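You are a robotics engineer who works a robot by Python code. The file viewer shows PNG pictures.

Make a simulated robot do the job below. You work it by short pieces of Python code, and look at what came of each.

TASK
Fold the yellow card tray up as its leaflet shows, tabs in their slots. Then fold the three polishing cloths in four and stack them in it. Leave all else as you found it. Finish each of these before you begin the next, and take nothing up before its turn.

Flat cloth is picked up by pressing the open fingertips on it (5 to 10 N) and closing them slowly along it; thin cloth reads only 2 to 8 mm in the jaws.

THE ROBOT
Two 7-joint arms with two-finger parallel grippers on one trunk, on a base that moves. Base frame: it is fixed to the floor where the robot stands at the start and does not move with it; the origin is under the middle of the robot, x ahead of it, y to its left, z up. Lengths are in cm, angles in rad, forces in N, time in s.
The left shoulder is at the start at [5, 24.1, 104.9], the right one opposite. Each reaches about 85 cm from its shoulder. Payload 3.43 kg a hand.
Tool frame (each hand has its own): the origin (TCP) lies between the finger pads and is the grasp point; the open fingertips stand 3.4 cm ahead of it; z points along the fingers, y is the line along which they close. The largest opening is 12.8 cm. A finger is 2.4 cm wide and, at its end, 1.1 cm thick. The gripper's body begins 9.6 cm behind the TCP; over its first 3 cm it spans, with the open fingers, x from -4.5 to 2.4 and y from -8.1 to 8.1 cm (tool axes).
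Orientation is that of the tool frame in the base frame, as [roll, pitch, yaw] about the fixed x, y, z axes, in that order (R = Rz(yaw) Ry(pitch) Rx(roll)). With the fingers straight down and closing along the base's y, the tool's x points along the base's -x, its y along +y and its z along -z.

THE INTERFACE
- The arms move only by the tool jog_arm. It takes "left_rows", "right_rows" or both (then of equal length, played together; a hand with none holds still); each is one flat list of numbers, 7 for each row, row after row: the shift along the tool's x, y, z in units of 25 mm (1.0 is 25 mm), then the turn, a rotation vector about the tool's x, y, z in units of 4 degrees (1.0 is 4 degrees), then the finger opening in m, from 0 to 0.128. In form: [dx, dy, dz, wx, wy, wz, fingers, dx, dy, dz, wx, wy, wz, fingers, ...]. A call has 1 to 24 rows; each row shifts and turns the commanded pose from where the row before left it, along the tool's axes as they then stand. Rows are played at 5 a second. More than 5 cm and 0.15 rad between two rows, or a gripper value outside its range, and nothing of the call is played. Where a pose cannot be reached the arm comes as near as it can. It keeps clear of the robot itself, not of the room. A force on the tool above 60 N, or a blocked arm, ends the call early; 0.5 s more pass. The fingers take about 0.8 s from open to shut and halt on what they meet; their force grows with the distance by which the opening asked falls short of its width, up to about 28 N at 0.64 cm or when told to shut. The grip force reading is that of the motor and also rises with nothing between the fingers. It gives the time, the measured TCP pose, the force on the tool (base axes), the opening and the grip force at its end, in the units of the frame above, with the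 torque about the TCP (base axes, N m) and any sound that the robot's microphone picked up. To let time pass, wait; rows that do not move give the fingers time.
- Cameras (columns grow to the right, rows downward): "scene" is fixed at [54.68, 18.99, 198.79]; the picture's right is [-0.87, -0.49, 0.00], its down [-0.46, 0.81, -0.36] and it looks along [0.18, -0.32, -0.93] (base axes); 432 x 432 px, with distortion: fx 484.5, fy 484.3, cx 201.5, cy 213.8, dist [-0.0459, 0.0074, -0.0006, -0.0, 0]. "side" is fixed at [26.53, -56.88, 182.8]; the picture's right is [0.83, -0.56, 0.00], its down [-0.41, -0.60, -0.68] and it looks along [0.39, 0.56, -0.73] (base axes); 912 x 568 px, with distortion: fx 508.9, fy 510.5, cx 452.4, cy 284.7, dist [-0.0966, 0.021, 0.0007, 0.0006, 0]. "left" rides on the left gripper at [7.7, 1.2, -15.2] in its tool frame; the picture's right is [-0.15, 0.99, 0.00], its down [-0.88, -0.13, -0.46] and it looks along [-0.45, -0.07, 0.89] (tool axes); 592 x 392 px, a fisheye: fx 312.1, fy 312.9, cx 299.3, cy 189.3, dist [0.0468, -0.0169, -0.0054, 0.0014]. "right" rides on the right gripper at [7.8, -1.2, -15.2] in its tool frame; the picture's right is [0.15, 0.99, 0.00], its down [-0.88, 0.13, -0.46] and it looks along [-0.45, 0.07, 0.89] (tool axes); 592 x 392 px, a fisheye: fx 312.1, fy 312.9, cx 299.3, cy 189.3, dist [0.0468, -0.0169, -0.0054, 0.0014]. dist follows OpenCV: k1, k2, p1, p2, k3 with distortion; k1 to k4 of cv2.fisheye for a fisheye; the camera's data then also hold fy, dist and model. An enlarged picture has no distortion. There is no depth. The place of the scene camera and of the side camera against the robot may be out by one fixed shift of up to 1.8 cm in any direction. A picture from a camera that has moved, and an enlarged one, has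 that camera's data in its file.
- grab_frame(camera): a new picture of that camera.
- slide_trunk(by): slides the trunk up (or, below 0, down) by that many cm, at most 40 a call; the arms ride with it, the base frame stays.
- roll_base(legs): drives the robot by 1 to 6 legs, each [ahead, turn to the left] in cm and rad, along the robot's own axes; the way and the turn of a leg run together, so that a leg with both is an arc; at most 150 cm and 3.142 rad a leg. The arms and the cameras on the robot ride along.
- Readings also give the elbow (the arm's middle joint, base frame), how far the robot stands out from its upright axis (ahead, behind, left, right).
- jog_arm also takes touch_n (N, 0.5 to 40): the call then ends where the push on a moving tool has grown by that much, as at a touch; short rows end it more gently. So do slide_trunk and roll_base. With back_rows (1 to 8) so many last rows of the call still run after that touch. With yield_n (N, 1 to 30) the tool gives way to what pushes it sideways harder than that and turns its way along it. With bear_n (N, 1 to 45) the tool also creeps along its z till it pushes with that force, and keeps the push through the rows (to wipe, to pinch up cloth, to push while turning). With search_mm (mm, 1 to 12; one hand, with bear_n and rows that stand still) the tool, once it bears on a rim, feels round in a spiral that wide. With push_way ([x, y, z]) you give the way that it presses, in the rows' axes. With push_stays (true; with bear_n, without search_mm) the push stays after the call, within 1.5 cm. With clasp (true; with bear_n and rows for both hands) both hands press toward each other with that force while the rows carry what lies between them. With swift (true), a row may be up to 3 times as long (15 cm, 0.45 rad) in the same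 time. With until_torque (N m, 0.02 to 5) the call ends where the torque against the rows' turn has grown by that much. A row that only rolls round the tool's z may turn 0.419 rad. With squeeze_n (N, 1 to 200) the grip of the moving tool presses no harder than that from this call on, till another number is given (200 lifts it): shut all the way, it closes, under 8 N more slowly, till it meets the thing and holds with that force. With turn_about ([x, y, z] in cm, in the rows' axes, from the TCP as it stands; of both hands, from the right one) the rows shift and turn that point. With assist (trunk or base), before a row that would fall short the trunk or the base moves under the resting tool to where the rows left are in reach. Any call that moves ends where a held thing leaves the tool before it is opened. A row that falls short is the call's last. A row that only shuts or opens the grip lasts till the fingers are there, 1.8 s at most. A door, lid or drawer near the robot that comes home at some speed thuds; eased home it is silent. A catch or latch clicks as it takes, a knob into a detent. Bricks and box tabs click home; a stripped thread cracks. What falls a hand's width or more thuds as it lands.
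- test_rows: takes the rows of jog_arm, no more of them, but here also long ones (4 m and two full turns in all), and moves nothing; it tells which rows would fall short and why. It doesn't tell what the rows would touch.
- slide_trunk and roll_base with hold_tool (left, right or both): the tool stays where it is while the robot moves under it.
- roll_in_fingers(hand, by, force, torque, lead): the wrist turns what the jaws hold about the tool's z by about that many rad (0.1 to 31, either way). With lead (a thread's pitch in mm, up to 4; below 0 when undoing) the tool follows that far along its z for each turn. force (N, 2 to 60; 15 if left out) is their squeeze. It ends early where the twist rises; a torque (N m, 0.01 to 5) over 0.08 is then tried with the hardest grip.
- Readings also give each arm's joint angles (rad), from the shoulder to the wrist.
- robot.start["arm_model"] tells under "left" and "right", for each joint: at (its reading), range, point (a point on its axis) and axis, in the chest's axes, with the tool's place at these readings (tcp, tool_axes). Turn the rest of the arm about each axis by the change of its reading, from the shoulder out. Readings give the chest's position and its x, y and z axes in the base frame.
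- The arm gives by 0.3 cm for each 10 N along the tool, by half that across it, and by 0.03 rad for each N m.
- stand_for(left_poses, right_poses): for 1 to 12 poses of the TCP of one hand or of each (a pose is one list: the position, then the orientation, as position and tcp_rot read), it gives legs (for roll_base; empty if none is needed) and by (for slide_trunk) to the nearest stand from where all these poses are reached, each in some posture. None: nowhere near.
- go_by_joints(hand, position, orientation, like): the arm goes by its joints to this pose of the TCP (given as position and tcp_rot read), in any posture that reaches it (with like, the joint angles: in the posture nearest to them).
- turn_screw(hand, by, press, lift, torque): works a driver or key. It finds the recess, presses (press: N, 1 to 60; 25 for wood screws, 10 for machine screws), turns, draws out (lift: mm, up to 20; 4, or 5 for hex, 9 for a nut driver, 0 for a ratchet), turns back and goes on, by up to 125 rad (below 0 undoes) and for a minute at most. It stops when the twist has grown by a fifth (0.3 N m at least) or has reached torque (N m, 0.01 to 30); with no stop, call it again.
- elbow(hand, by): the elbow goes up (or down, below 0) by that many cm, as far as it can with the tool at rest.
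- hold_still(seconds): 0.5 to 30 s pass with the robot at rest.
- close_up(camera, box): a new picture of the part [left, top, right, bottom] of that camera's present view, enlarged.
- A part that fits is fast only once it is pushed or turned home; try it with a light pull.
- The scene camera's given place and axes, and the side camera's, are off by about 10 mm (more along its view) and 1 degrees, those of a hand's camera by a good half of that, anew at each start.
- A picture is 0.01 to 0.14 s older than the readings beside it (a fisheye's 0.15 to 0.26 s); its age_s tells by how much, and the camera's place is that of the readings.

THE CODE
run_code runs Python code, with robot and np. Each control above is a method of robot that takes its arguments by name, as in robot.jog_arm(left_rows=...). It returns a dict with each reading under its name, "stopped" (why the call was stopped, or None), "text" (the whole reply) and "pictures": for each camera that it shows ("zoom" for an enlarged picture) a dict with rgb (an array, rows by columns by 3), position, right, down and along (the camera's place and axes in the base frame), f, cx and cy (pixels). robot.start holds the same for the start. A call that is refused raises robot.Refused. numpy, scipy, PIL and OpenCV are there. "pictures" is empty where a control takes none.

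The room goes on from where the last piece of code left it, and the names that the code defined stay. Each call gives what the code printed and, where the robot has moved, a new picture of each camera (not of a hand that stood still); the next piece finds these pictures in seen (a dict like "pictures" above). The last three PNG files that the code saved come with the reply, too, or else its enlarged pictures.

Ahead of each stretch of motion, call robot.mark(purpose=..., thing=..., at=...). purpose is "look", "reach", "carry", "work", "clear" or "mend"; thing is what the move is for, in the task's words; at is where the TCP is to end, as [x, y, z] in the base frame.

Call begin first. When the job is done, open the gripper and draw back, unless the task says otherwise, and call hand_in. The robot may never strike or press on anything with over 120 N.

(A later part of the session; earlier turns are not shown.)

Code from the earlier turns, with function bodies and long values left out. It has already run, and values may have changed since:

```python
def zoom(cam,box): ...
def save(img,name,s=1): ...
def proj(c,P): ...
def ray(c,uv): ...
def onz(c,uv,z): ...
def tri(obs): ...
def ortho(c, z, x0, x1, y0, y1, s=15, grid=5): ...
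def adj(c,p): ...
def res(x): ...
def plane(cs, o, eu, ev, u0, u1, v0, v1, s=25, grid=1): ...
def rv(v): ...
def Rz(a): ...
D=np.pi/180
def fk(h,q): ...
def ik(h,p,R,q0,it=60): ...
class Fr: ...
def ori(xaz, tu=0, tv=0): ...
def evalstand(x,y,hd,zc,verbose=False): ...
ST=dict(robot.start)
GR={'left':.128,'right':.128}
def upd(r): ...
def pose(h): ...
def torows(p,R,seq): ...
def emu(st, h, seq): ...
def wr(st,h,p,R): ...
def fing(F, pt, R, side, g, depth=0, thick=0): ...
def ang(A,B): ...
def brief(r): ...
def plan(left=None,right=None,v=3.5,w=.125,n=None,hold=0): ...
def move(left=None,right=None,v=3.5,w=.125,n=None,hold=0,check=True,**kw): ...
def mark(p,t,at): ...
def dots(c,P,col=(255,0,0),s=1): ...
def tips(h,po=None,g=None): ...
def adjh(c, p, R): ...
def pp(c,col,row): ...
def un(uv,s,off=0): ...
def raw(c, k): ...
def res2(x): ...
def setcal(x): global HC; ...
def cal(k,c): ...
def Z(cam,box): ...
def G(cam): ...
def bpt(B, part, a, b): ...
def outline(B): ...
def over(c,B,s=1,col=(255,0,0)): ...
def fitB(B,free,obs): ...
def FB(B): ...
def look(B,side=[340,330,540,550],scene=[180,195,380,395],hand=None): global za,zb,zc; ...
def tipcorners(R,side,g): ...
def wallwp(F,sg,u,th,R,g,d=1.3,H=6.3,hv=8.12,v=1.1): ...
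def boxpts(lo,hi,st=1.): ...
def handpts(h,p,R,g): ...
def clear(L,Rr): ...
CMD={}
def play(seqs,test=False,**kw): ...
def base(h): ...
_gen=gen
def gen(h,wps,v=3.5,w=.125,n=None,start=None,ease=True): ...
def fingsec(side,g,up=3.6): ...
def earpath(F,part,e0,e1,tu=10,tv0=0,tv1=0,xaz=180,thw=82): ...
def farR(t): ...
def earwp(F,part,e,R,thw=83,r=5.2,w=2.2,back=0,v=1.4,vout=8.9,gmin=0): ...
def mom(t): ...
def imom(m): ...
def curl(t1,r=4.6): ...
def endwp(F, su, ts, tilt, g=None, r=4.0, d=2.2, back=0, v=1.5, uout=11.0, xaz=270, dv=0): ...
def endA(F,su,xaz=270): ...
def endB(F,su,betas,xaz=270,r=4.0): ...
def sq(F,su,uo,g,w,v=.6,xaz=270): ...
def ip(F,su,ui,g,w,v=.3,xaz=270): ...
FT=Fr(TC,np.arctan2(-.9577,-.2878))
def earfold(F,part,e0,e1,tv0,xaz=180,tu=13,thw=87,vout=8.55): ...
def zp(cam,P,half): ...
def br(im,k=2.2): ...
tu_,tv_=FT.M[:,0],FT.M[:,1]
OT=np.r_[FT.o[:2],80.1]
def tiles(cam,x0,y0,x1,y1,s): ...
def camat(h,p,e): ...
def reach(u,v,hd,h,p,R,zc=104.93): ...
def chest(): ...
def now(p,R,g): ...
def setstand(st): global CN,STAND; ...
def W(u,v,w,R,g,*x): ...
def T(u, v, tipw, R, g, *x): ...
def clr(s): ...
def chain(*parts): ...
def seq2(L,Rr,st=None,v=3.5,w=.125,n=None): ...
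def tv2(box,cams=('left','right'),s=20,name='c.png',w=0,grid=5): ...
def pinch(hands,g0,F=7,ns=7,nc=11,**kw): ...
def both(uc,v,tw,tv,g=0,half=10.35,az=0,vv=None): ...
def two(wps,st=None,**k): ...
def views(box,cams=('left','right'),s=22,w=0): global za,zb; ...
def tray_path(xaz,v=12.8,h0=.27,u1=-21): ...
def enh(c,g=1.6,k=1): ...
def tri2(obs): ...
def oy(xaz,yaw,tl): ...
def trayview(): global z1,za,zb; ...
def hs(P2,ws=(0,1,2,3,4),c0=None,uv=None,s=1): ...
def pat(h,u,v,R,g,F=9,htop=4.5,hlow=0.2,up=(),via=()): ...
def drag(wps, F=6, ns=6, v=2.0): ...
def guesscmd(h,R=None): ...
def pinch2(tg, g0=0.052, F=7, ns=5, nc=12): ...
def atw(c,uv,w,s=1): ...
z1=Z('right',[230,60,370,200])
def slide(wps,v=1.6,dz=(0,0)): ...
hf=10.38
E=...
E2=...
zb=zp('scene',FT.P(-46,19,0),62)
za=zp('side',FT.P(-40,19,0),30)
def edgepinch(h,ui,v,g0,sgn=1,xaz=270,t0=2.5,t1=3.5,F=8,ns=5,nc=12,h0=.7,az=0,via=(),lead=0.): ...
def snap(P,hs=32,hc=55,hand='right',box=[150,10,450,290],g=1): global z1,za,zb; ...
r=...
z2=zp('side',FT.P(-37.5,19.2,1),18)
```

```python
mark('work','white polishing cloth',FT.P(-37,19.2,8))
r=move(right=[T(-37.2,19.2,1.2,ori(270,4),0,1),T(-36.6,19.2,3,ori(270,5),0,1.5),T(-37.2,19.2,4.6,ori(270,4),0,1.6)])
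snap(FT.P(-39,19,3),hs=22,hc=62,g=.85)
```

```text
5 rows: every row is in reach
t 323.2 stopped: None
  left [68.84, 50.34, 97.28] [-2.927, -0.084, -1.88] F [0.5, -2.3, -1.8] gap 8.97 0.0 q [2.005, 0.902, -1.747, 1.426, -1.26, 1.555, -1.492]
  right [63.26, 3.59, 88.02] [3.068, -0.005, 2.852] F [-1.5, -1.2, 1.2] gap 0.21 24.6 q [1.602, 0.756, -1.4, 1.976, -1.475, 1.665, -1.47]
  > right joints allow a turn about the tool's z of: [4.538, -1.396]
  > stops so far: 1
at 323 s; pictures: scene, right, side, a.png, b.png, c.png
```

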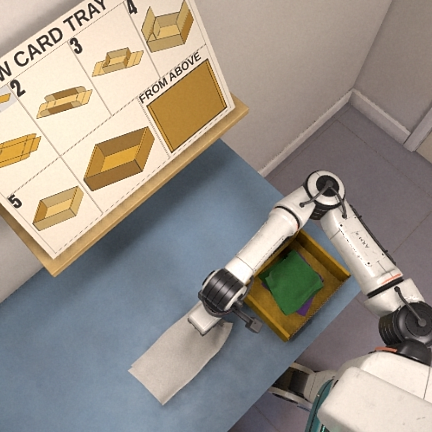

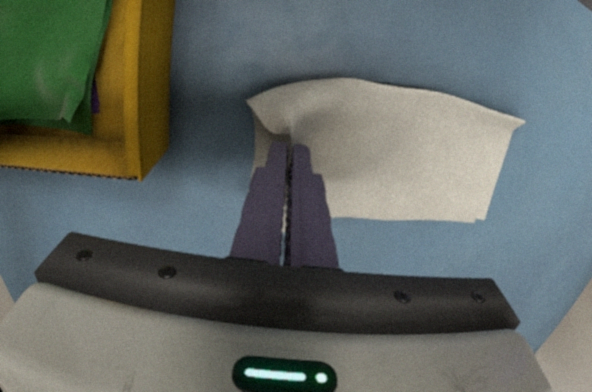

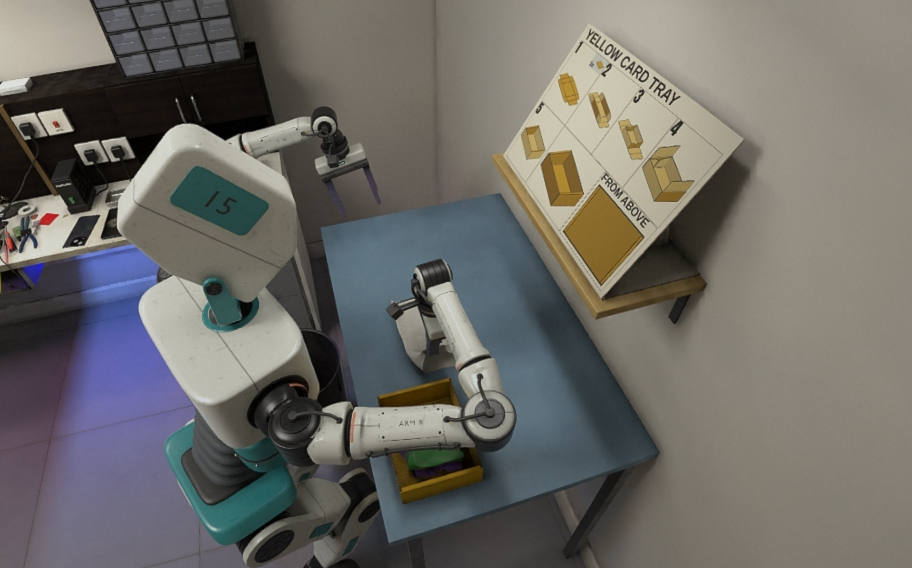

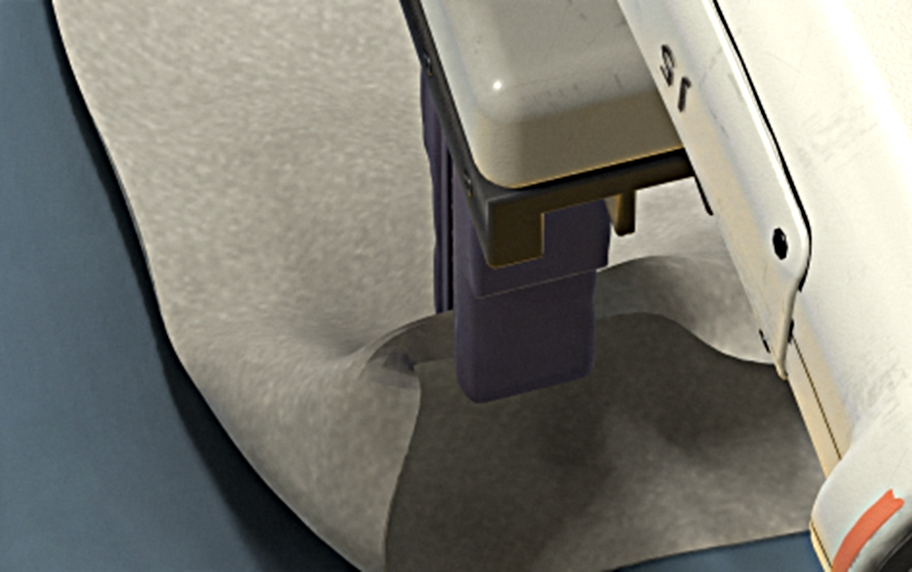

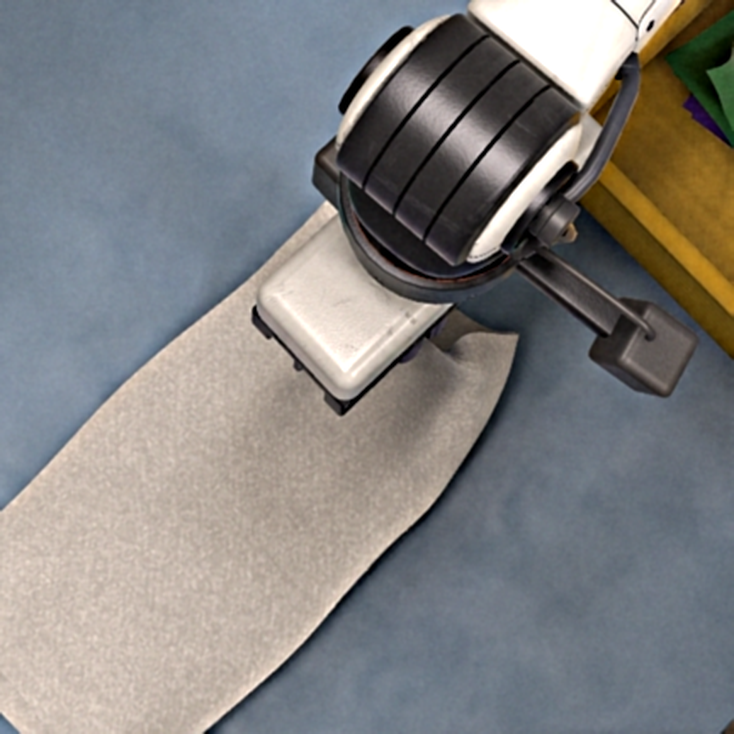

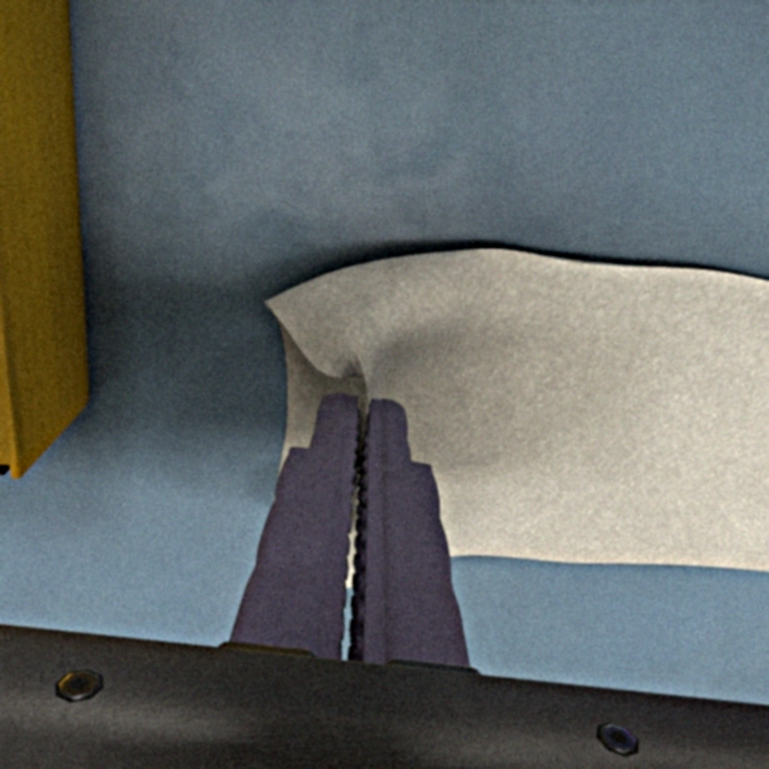

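```python
zb=zp('scene',FT.P(-46,19,0),66);za=zp('side',FT.P(-40,19,0),34)
save(np.concatenate([plane(c,OT,tu_,tv_,-62,-29,9,30,s=24,grid=1) for c in(zb,G('right'))],1),'c.png')
save(enh(plane(za,OT,tu_,tv_,-48,-28,9,30,s=30,grid=1),1.5,.6),'a.png')
print(ST['right_torque'])
```

```text
[0.21, -0.33, -0.38]
at 323 s; pictures: c.png, a.png
```

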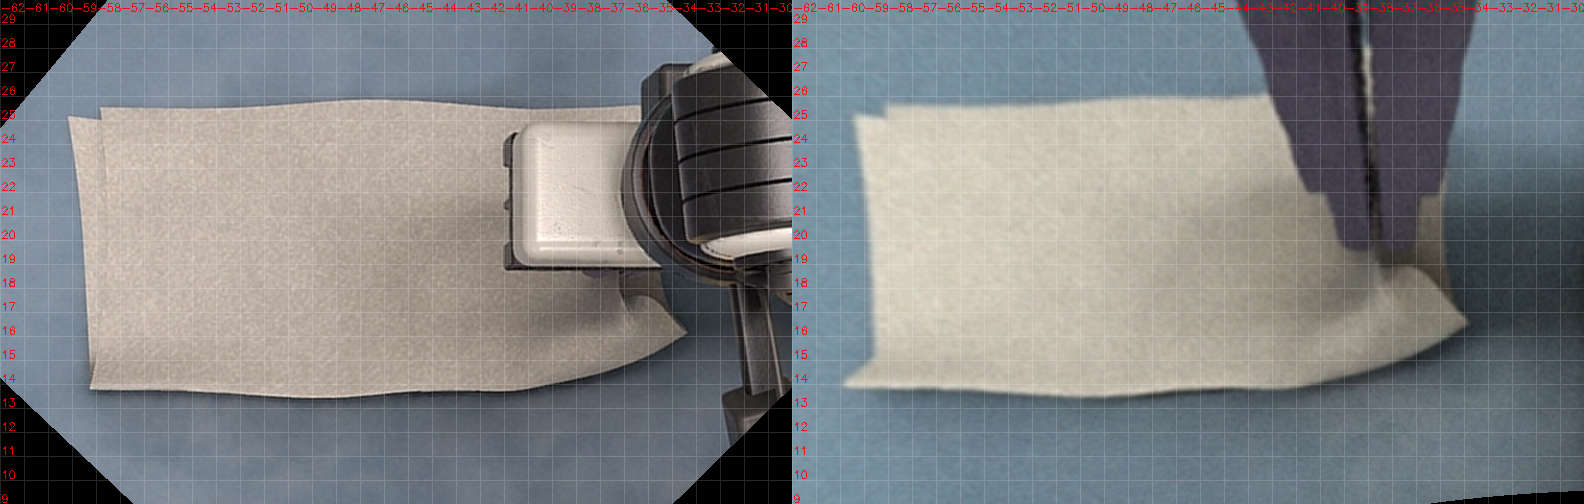

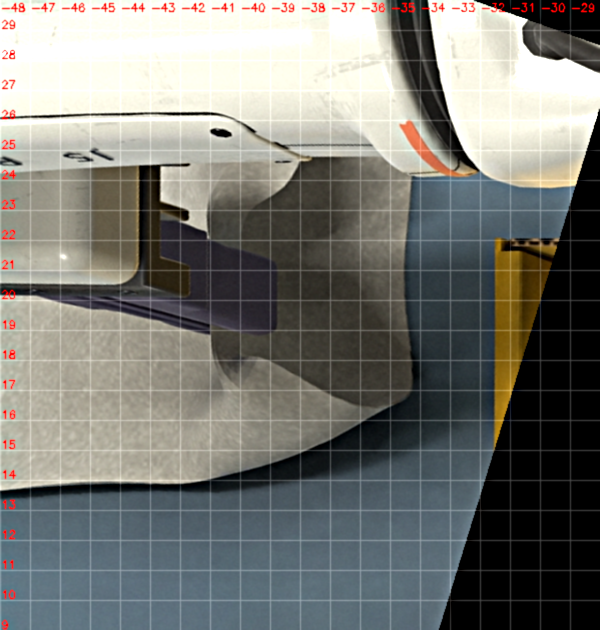

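```python
mark('mend','white polishing cloth',FT.P(-36,19.2,6))
r=move(right=[T(-37.3,19.1,2.5,ori(270,4),0,1.3),T(-38.4,19.0,.6,ori(270,4),0,1),T(-37.6,19,.7,ori(270,3),.018),T(-36.4,19,1.2,ori(270,2),.048),T(-36,19.1,3.5,ori(270,1),.05,1.5)],squeeze_n=200)
zb=zp('scene',FT.P(-46,19,0),66);za=zp('side',FT.P(-40,19,0),30)
save(np.concatenate([plane(c,OT,tu_,tv_,-62,-29,9,30,s=24,grid=1) for c in(zb,G('right'))],1),'c.png')
save(enh(za,1.5,.9),'a.png')
z1=Z('right',[200,30,400,230]);save(enh(z1,1.3,1),'b.png',1.3)
```

```text
8 rows: every row is in reach
t 325.4 stopped: None
  left [68.85, 50.33, 97.28] [-2.927, -0.084, -1.88] F [1.0, -1.4, -2.2] gap 8.97 0.1 q [2.005, 0.902, -1.747, 1.426, -1.26, 1.553, -1.492]
  right [62.76, 2.71, 86.84] [3.126, 0.002, 2.845] F [-2.0, 0.0, 0.5] gap 4.95 0.1 q [1.59, 0.747, -1.421, 1.984, -1.496, 1.698, -1.447]
  > right joints allow a turn about the tool's z of: [4.363, -1.571]
  > stops so far: 1
at 325 s; pictures: scene, right, side, c.png, a.png, b.png
```

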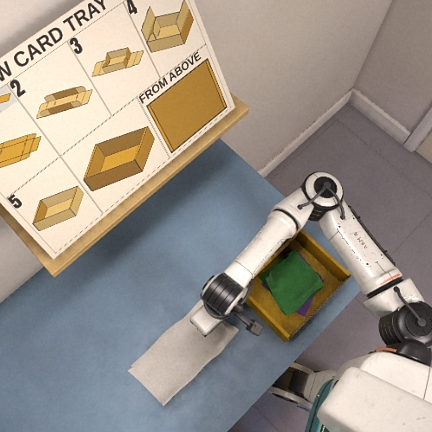

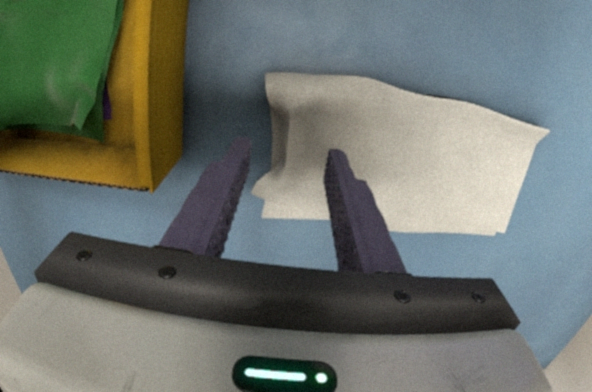

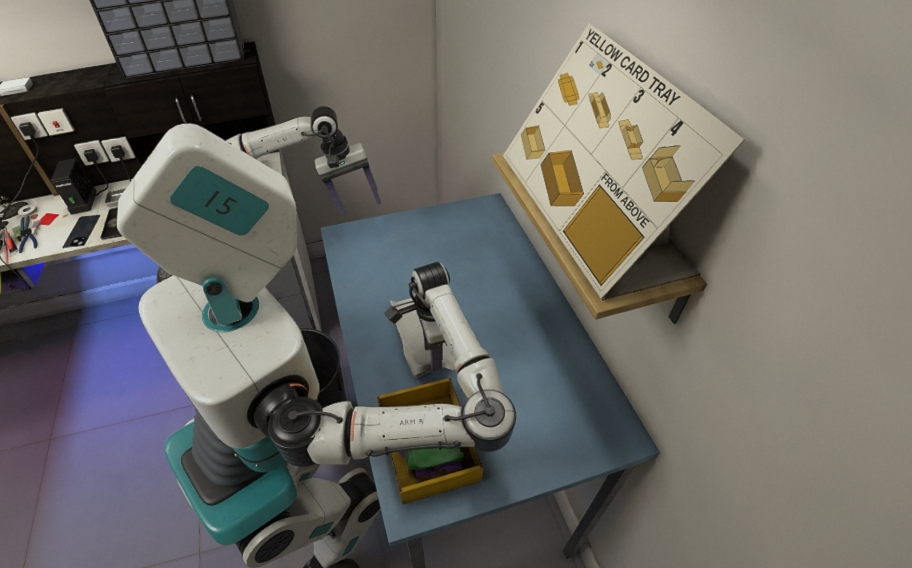

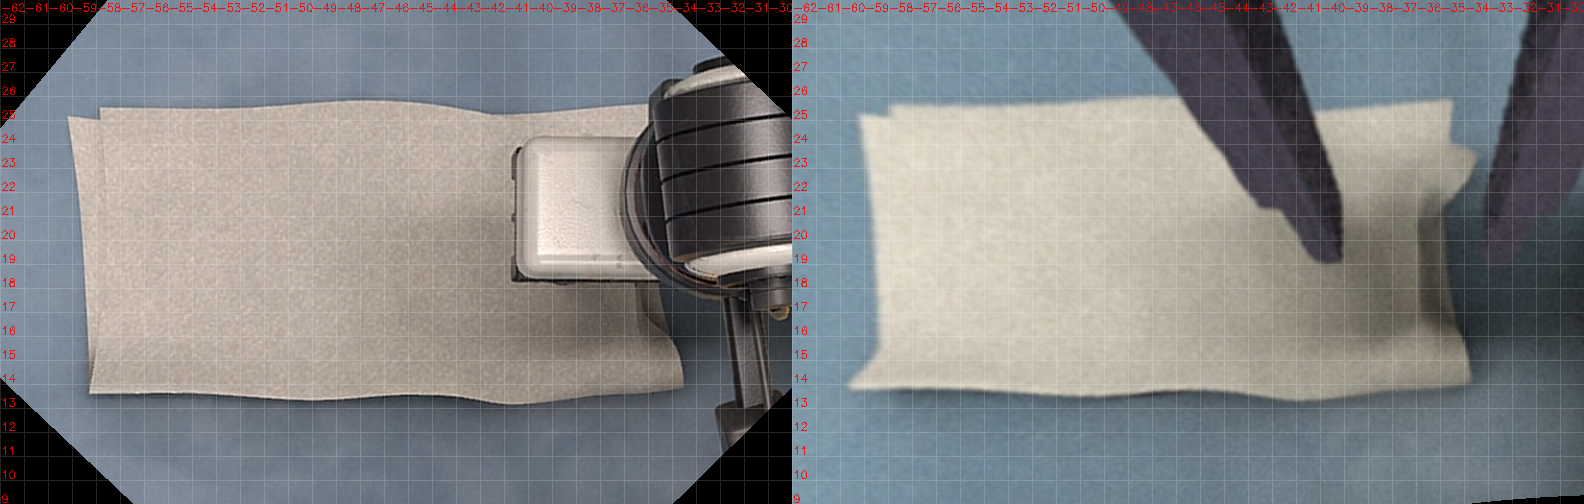

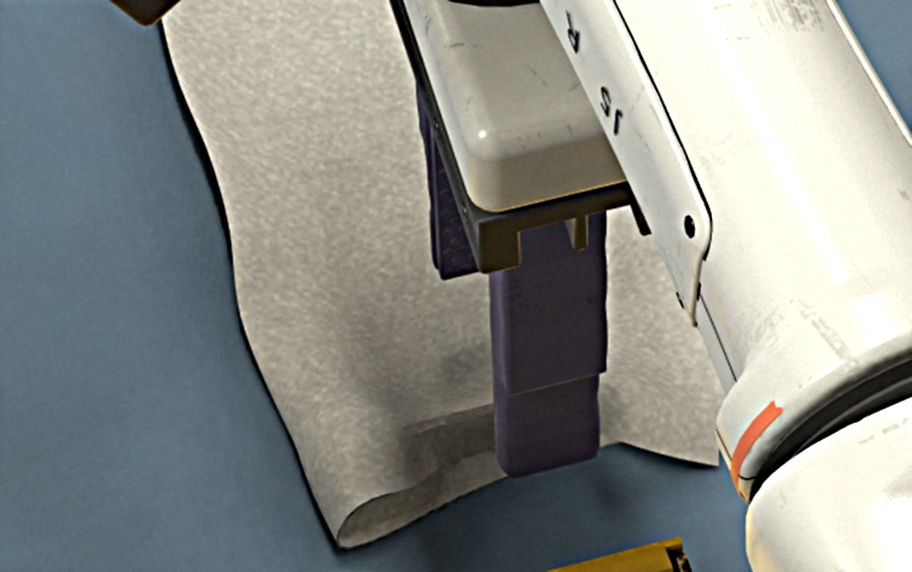

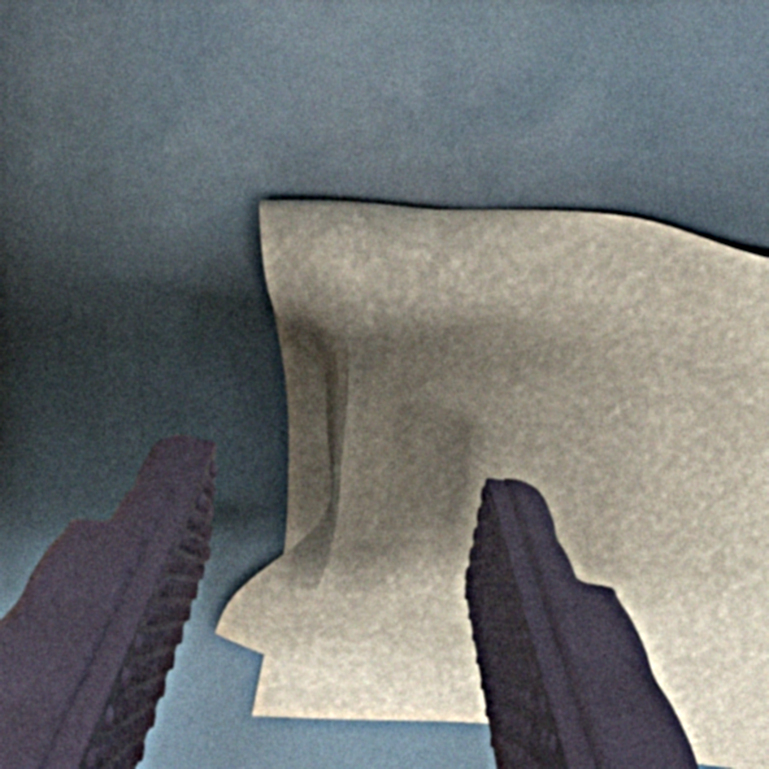

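```python
def edgepinch(h,ui,v,g0,sgn=1,xaz=270,t0=2.5,t1=3.5,F=8,ns=5,nc=12,h0=.7,az=0,via=(),lead=0.,pre=True):
    e=np.array([np.cos(az*D),np.sin(az*D)])*sgn
    def wp(g,t,hh): 
        c=np.array([ui,v])+e*(g/2-lead*min(1,3*(1-g/g0)));return T(c[0],c[1],hh,Rz(az*D)@ori(xaz,sgn*t),g/100)
    r=move(**{h:list(via)+([wp(g0,t0,h0+2.6)+(2.5,)] if pre else [])+[wp(g0,t0,h0)+(1.5,)]})
    if r is None or r['stopped']:return r
    s=[wp(g0,t0,h0)]*ns+[wp(g0*(1-k/nc),t0+(t1-t0)*(k/nc)**2,h0-.02*k/nc) for k in range(1,nc+1)]
    s+=[s[-1]]*3
    r=upd(robot.jog_arm(**{h+'_rows':torows(*s[0][:2],s)},bear_n=F));brief(r);GR[h]=0
    CMD[h]=guesscmd(h)
    return r
mark('mend','white polishing cloth',FT.P(-38.7,19.2,3.4))
r=edgepinch('right',-38.7,19.2,4.6,t0=.7,t1=2.2,ns=6,F=10,pre=False)
print(FT.inv(tips('right').mean(0)))
snap(FT.P(-39,19,1),hs=22,hc=62,g=.85)
```

```text
3 rows: every row is in reach
t 326.4 stopped: None
  left [68.85, 50.33, 97.28] [-2.925, -0.084, -1.88] F [0.9, -1.4, -2.1] gap 8.97 0.1 q [2.005, 0.902, -1.747, 1.426, -1.26, 1.553, -1.492]
  right [62.92, 3.05, 84.07] [3.128, 0.0, 2.854] F [-1.5, -0.8, 2.2] gap 4.65 0.2 q [1.539, 0.738, -1.454, 1.983, -1.557, 1.655, -1.456]
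  > right joints allow a turn about the tool's z of: [4.363, -1.396]
  > stops so far: 1
t 330.8 stopped: None
  left [68.8, 50.33, 97.32] [-2.925, -0.084, -1.88] F [1.7, -1.0, -1.4] gap 8.97 0.1 q [2.005, 0.902, -1.747, 1.426, -1.26, 1.553, -1.492]
  right [63.59, 5.09, 83.53] [3.101, 0.002, 2.854] F [-2.1, -1.8, 10.9] gap 0.3 13.8 q [1.522, 0.688, -1.452, 1.943, -1.581, 1.627, -1.449]
  > right joints allow a turn about the tool's z of: [4.363, -1.571]
  > stops so far: 1
[-38.61810745  19.19351348  -0.06719239]
at 331 s; pictures: scene, right, side, a.png, b.png, c.png
```

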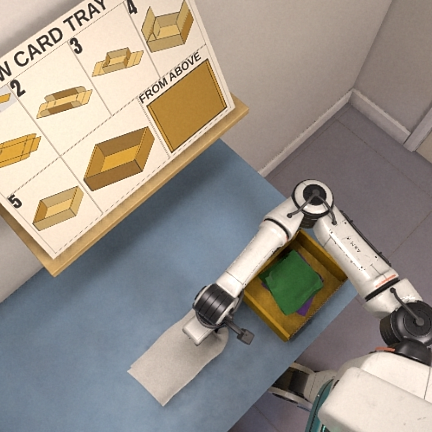

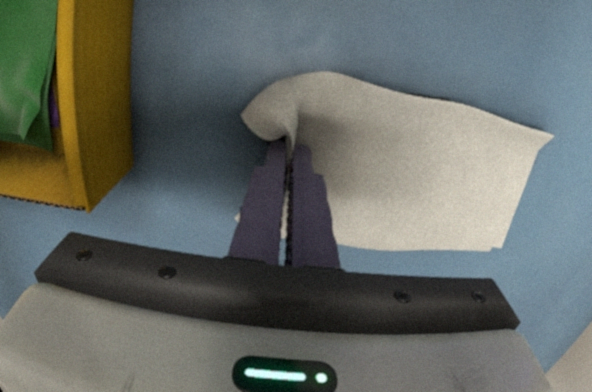

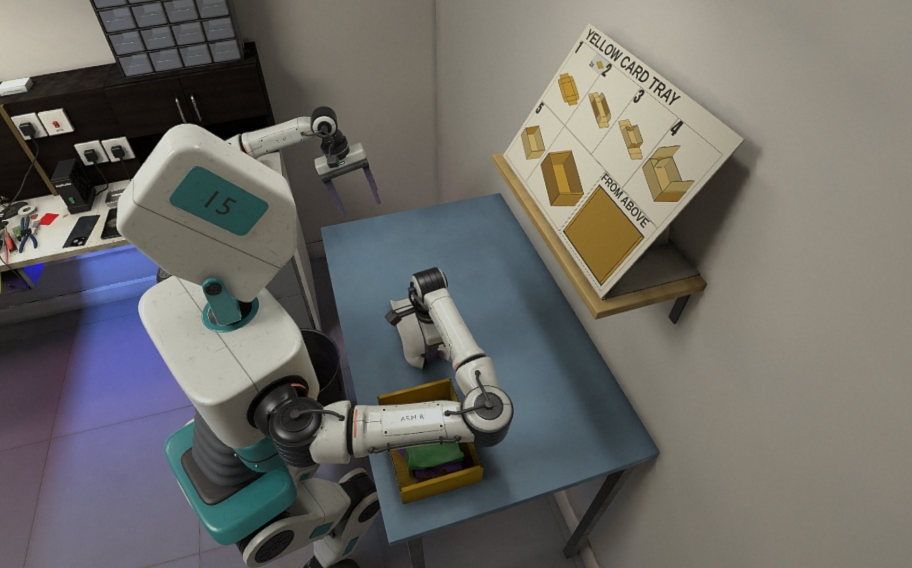

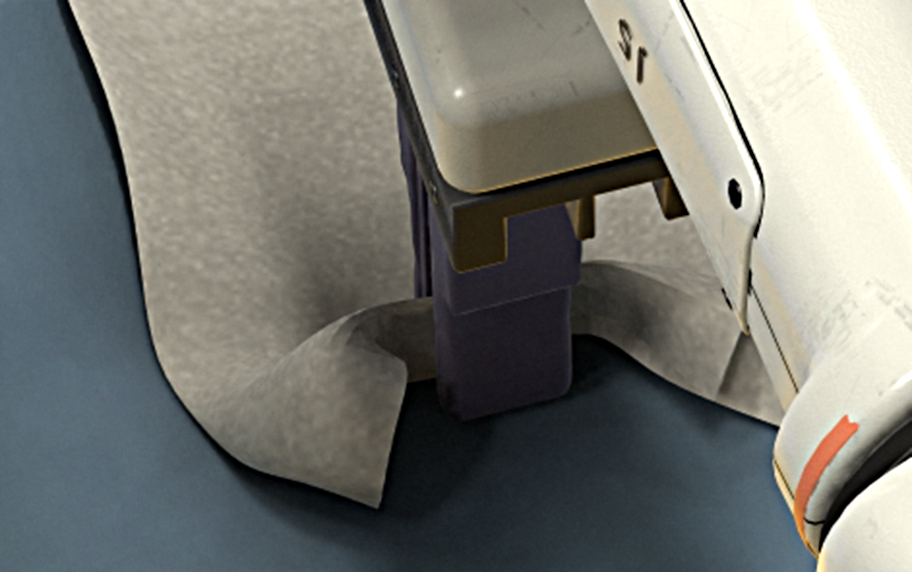

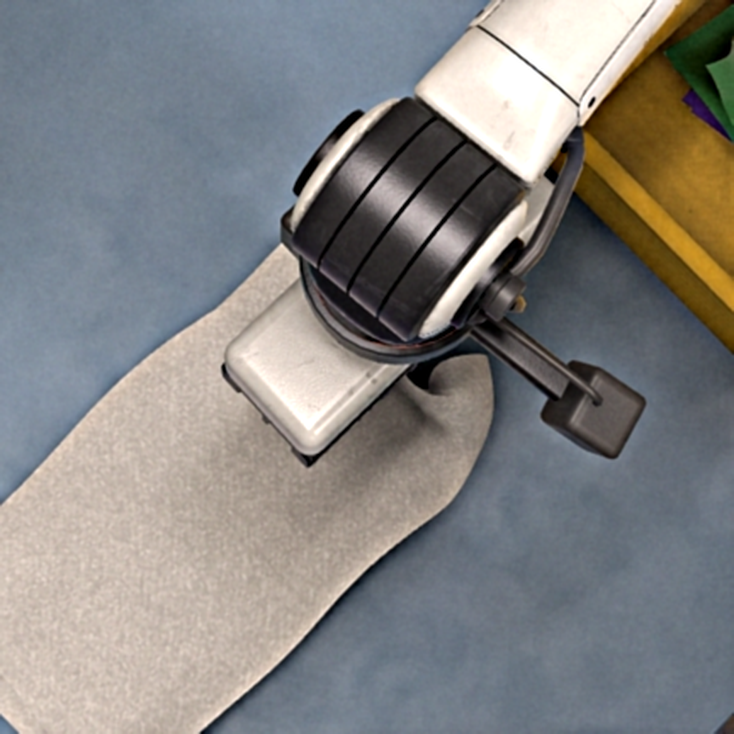

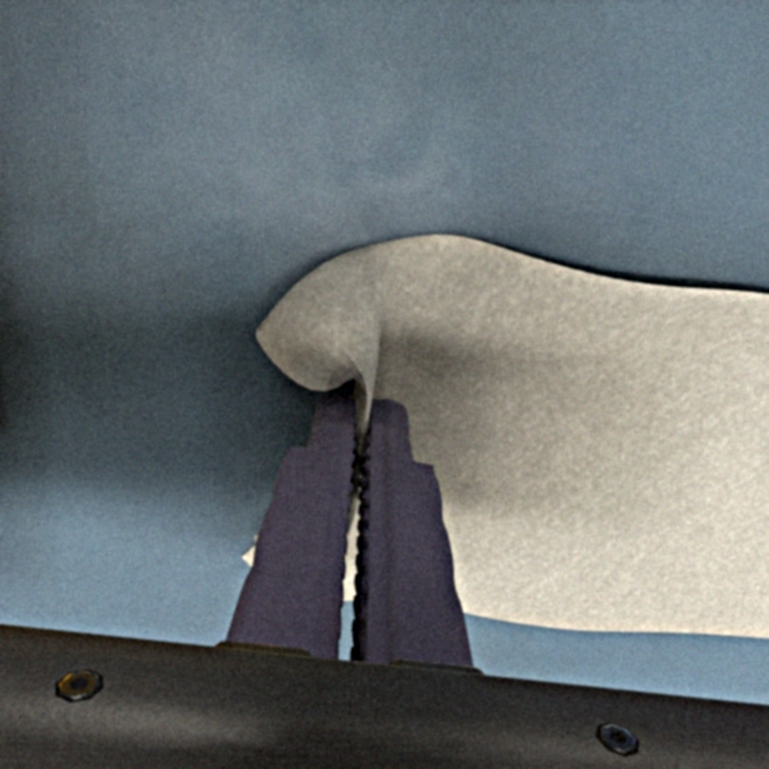

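```python
mark('work','white polishing cloth',FT.P(-37.6,19.2,8))
p,R=pose('right')
s=[(p+[0,0,.1],R,0)]*4
s+=_gen('right',[T(-38.2,19.2,1.2,ori(270,3),0,1),T(-37.3,19.2,3,ori(270,5),0,1.5),T(-37.8,19.2,4.8,ori(270,4),0,1.6)],3.5,.125,None,s[-1],True)
r=play({'right':s},squeeze_n=25)
snap(FT.P(-39,19,3),hs=24,hc=66,g=.85)
```

```text
t 333.0 stopped: None
  left [68.85, 50.34, 97.27] [-2.927, -0.084, -1.88] F [1.0, -0.1, -0.8] gap 8.97 0.0 q [2.005, 0.902, -1.747, 1.426, -1.26, 1.555, -1.492]
  right [63.27, 4.29, 88.37] [3.074, -0.005, 2.847] F [-2.8, -0.1, 0.2] gap 0.27 28.0 q [1.592, 0.726, -1.377, 1.96, -1.48, 1.688, -1.45]
  > right joints allow a turn about the tool's z of: [4.363, -1.571]
  > stops so far: 1
at 333 s; pictures: scene, right, side, a.png, b.png, c.png
```

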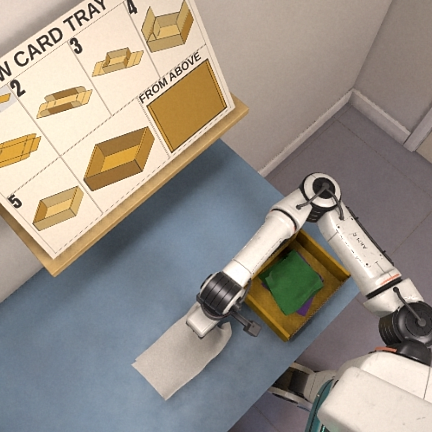

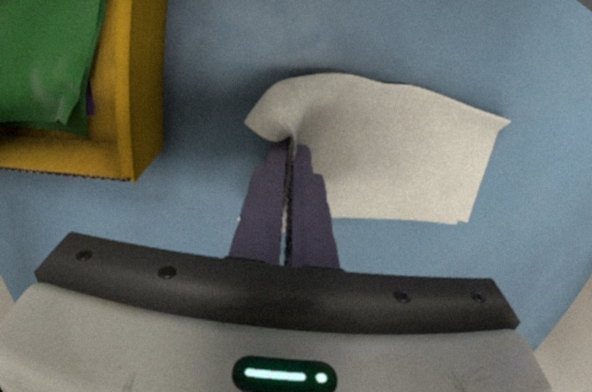

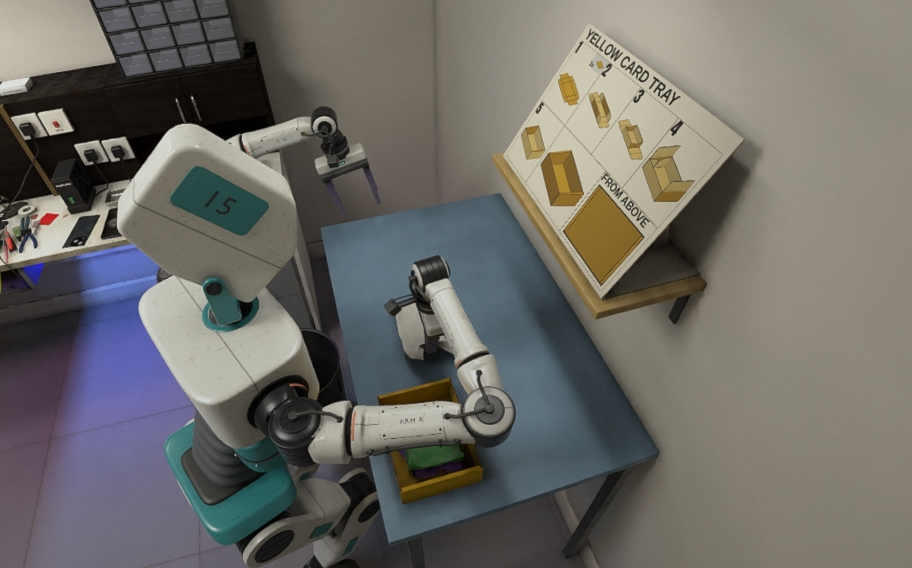

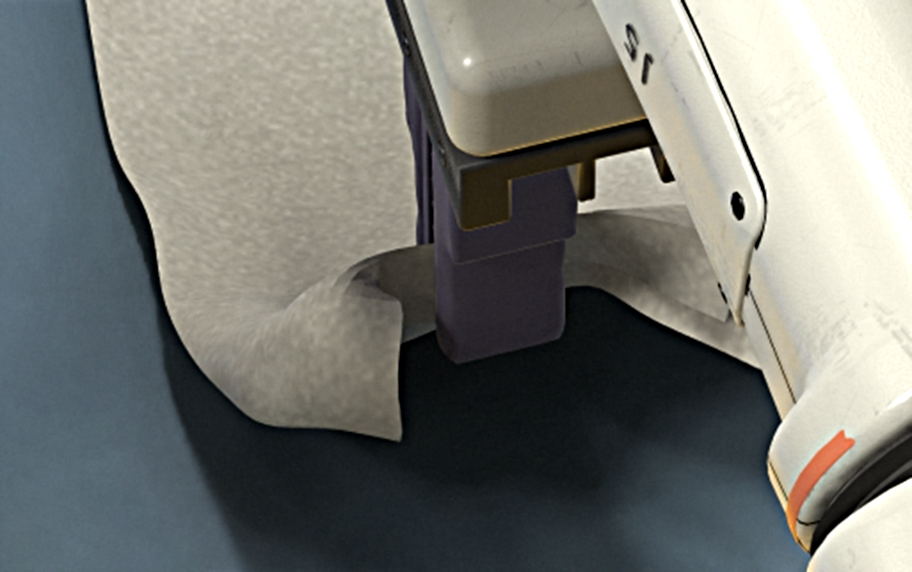

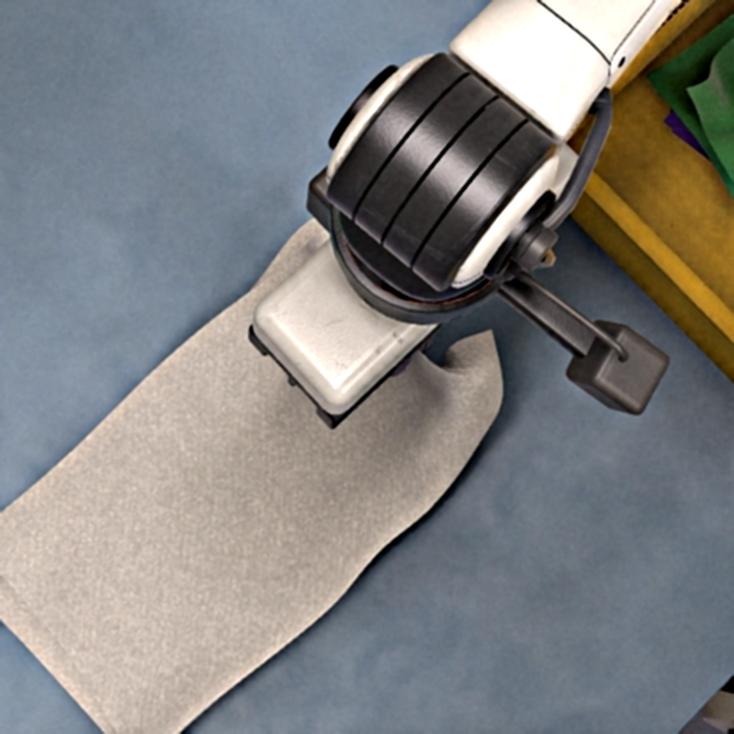

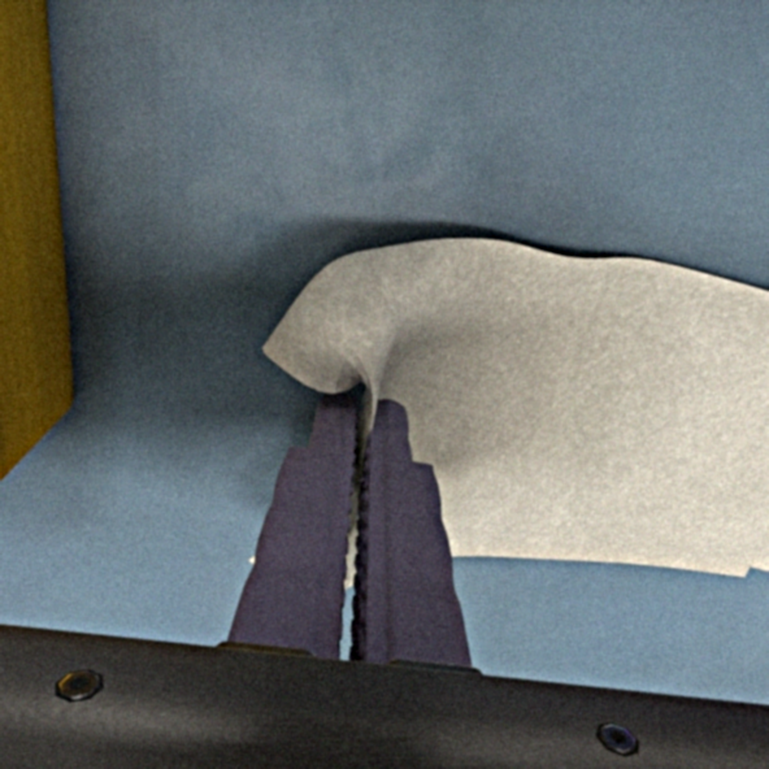

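```python
mark('work','white polishing cloth',FT.P(-45.7,19.5,11.3))
r=move(right=[T(-39.3,19.3,6.4,ori(270,1),0,1.5),T(-42,19.5,7.7,ori(270,-3),0,1.5),T(-45.5,19.6,8.1,ori(270,-7),0,1.5)])
snap(FT.P(-46,19,4),hs=28,hc=62,g=.85)
tv2((-62,-38,9,30),cams=('right',zb),grid=1,s=30)
```

```text
8 rows: every row is in reach
t 334.8 stopped: None
  left [68.85, 50.34, 97.29] [-2.925, -0.084, -1.88] F [0.5, -1.2, -0.1] gap 8.97 0.0 q [2.007, 0.901, -1.747, 1.424, -1.26, 1.555, -1.492]
  right [66.13, 12.02, 91.53] [-3.023, 0.002, 2.847] F [-2.7, 1.1, 0.4] gap 0.27 28.2 q [1.798, 0.319, -1.566, 1.522, -1.349, 1.777, -1.48]
  > right joints allow a turn about the tool's z of: [4.887, -1.396]
  > stops so far: 1
at 335 s; pictures: scene, right, side, a.png, b.png, c.png
```

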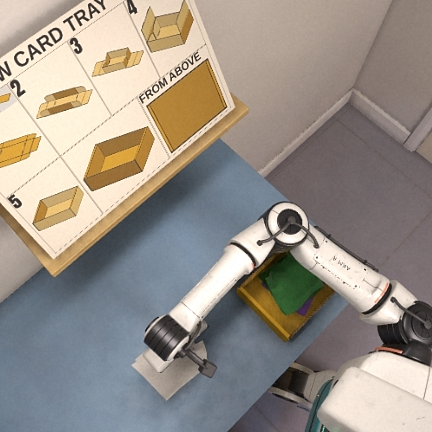

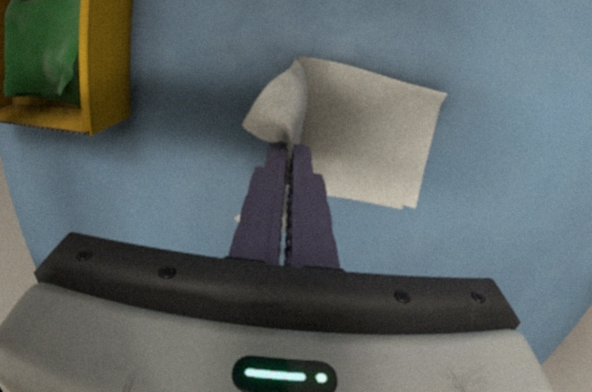

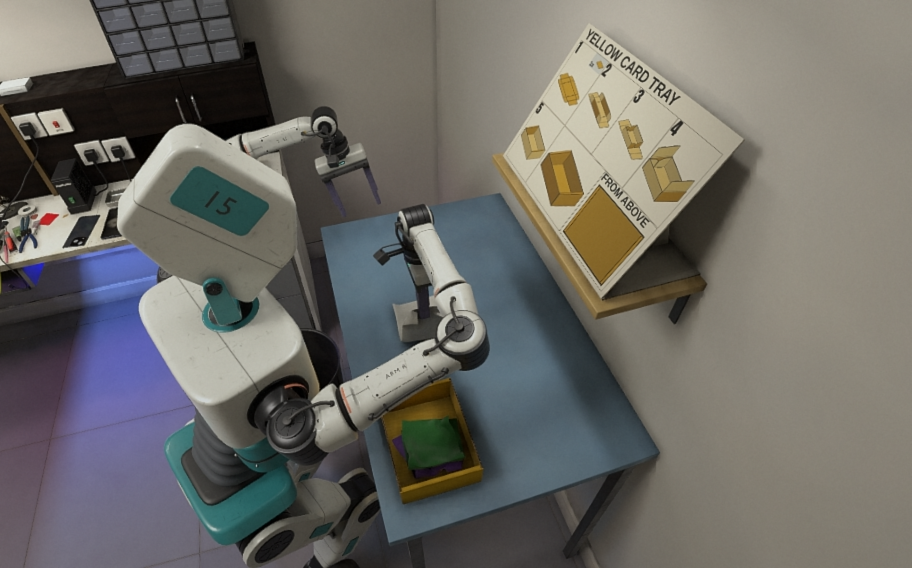

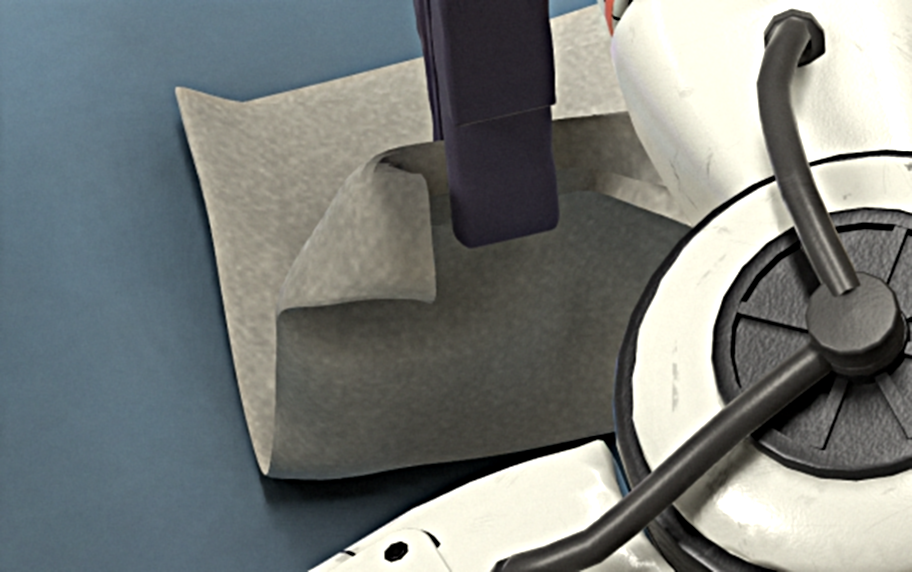

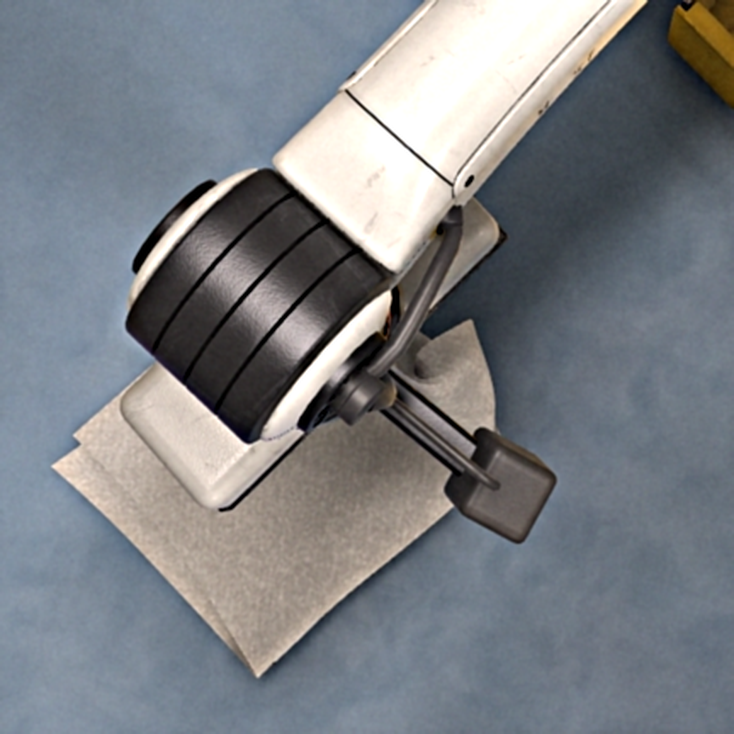

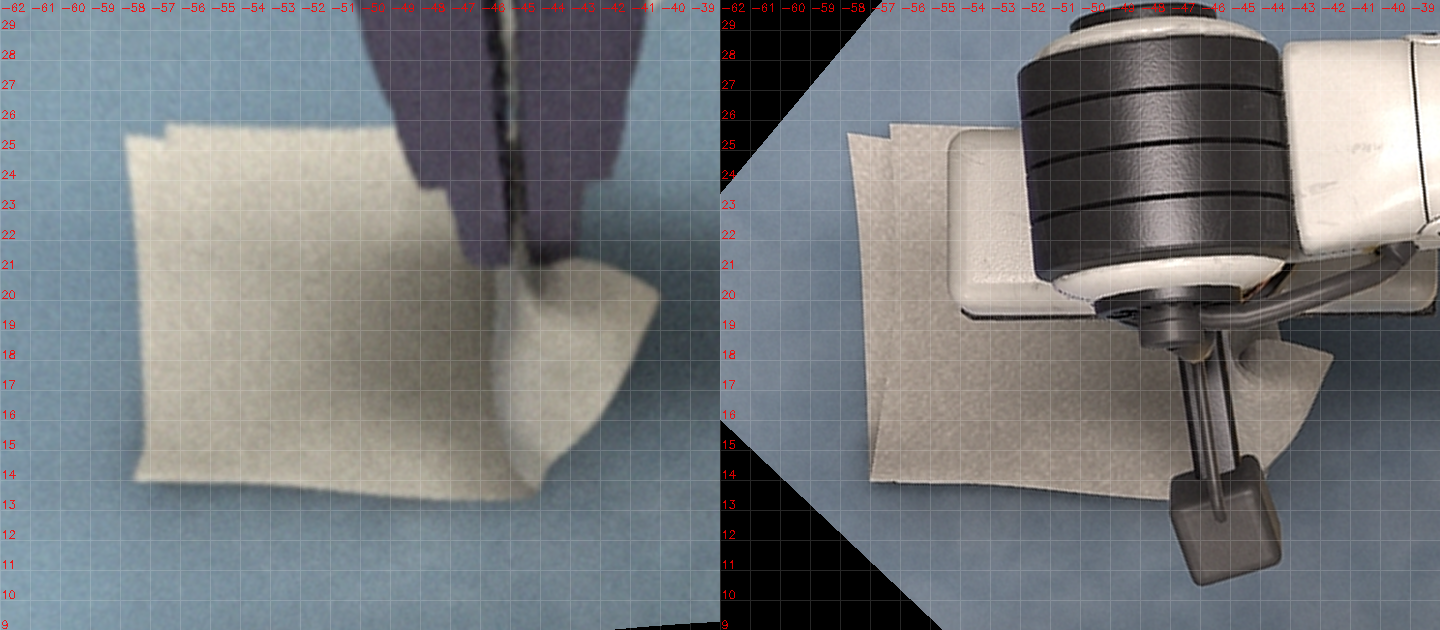

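```python
mark('work','white polishing cloth',FT.P(-54,19.7,4.8))
r=move(right=[T(-48.9,19.7,6.9,ori(270,-13),0,1.5),T(-51.6,19.7,4.2,ori(270,-19),0,1.5),T(-52.8,19.7,1.9,ori(270,-23),0,1.2)])
if r and not r['stopped']:
    mark('clear','white polishing cloth',FT.P(-52,19.6,10))
    r=move(right=[T(-52.7,19.7,1.9,ori(270,-20),.03),T(-52.5,19.7,1.6,ori(270,-12),.044,.7),T(-53.3,19.7,1.2,ori(270,-5),.044,.7),T(-58.4,19.7,1.2,ori(270,0),.04,1.1),T(-57.7,19.7,5,ori(270,2),.04,1.6),T(-51.5,19.6,7,ori(270,3),.04,2)],squeeze_n=200)
snap(FT.P(-51,19,1),hs=26,hc=55,box=[180,30,400,250],g=.85)
```

```text
9 rows: every row is in reach
t 337.5 stopped: None
  left [68.85, 50.34, 97.27] [-2.927, -0.084, -1.88] F [1.0, -2.3, -1.9] gap 8.97 0.0 q [2.005, 0.902, -1.747, 1.426, -1.26, 1.553, -1.492]
  right [68.54, 19.97, 84.98] [-2.735, 0.002, 2.854] F [0.3, -1.6, 1.3] gap 0.27 28.4 q [1.719, -0.241, -1.845, 0.763, -1.316, 1.868, -1.74]
  > right joints allow a turn about the tool's z of: [4.538, -1.222]
  > stops so far: 1
15 rows: every row is in reach
t 341.0 stopped: None
  left [68.83, 50.35, 97.28] [-2.925, -0.086, -1.88] F [0.7, -2.4, 0.5] gap 8.97 0.0 q [2.005, 0.902, -1.747, 1.426, -1.26, 1.553, -1.492]
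  right [67.66, 17.21, 90.48] [3.084, -0.002, 2.848] F [-0.5, 0.9, 0.0] gap 4.02 0.1 q [1.845, 0.279, -1.667, 1.482, -1.309, 1.52, -1.504]
  > right joints allow a turn about the tool's z of: [4.887, -1.396]
  > stops so far: 1
at 341 s; pictures: scene, right, side, a.png, b.png, c.png
```

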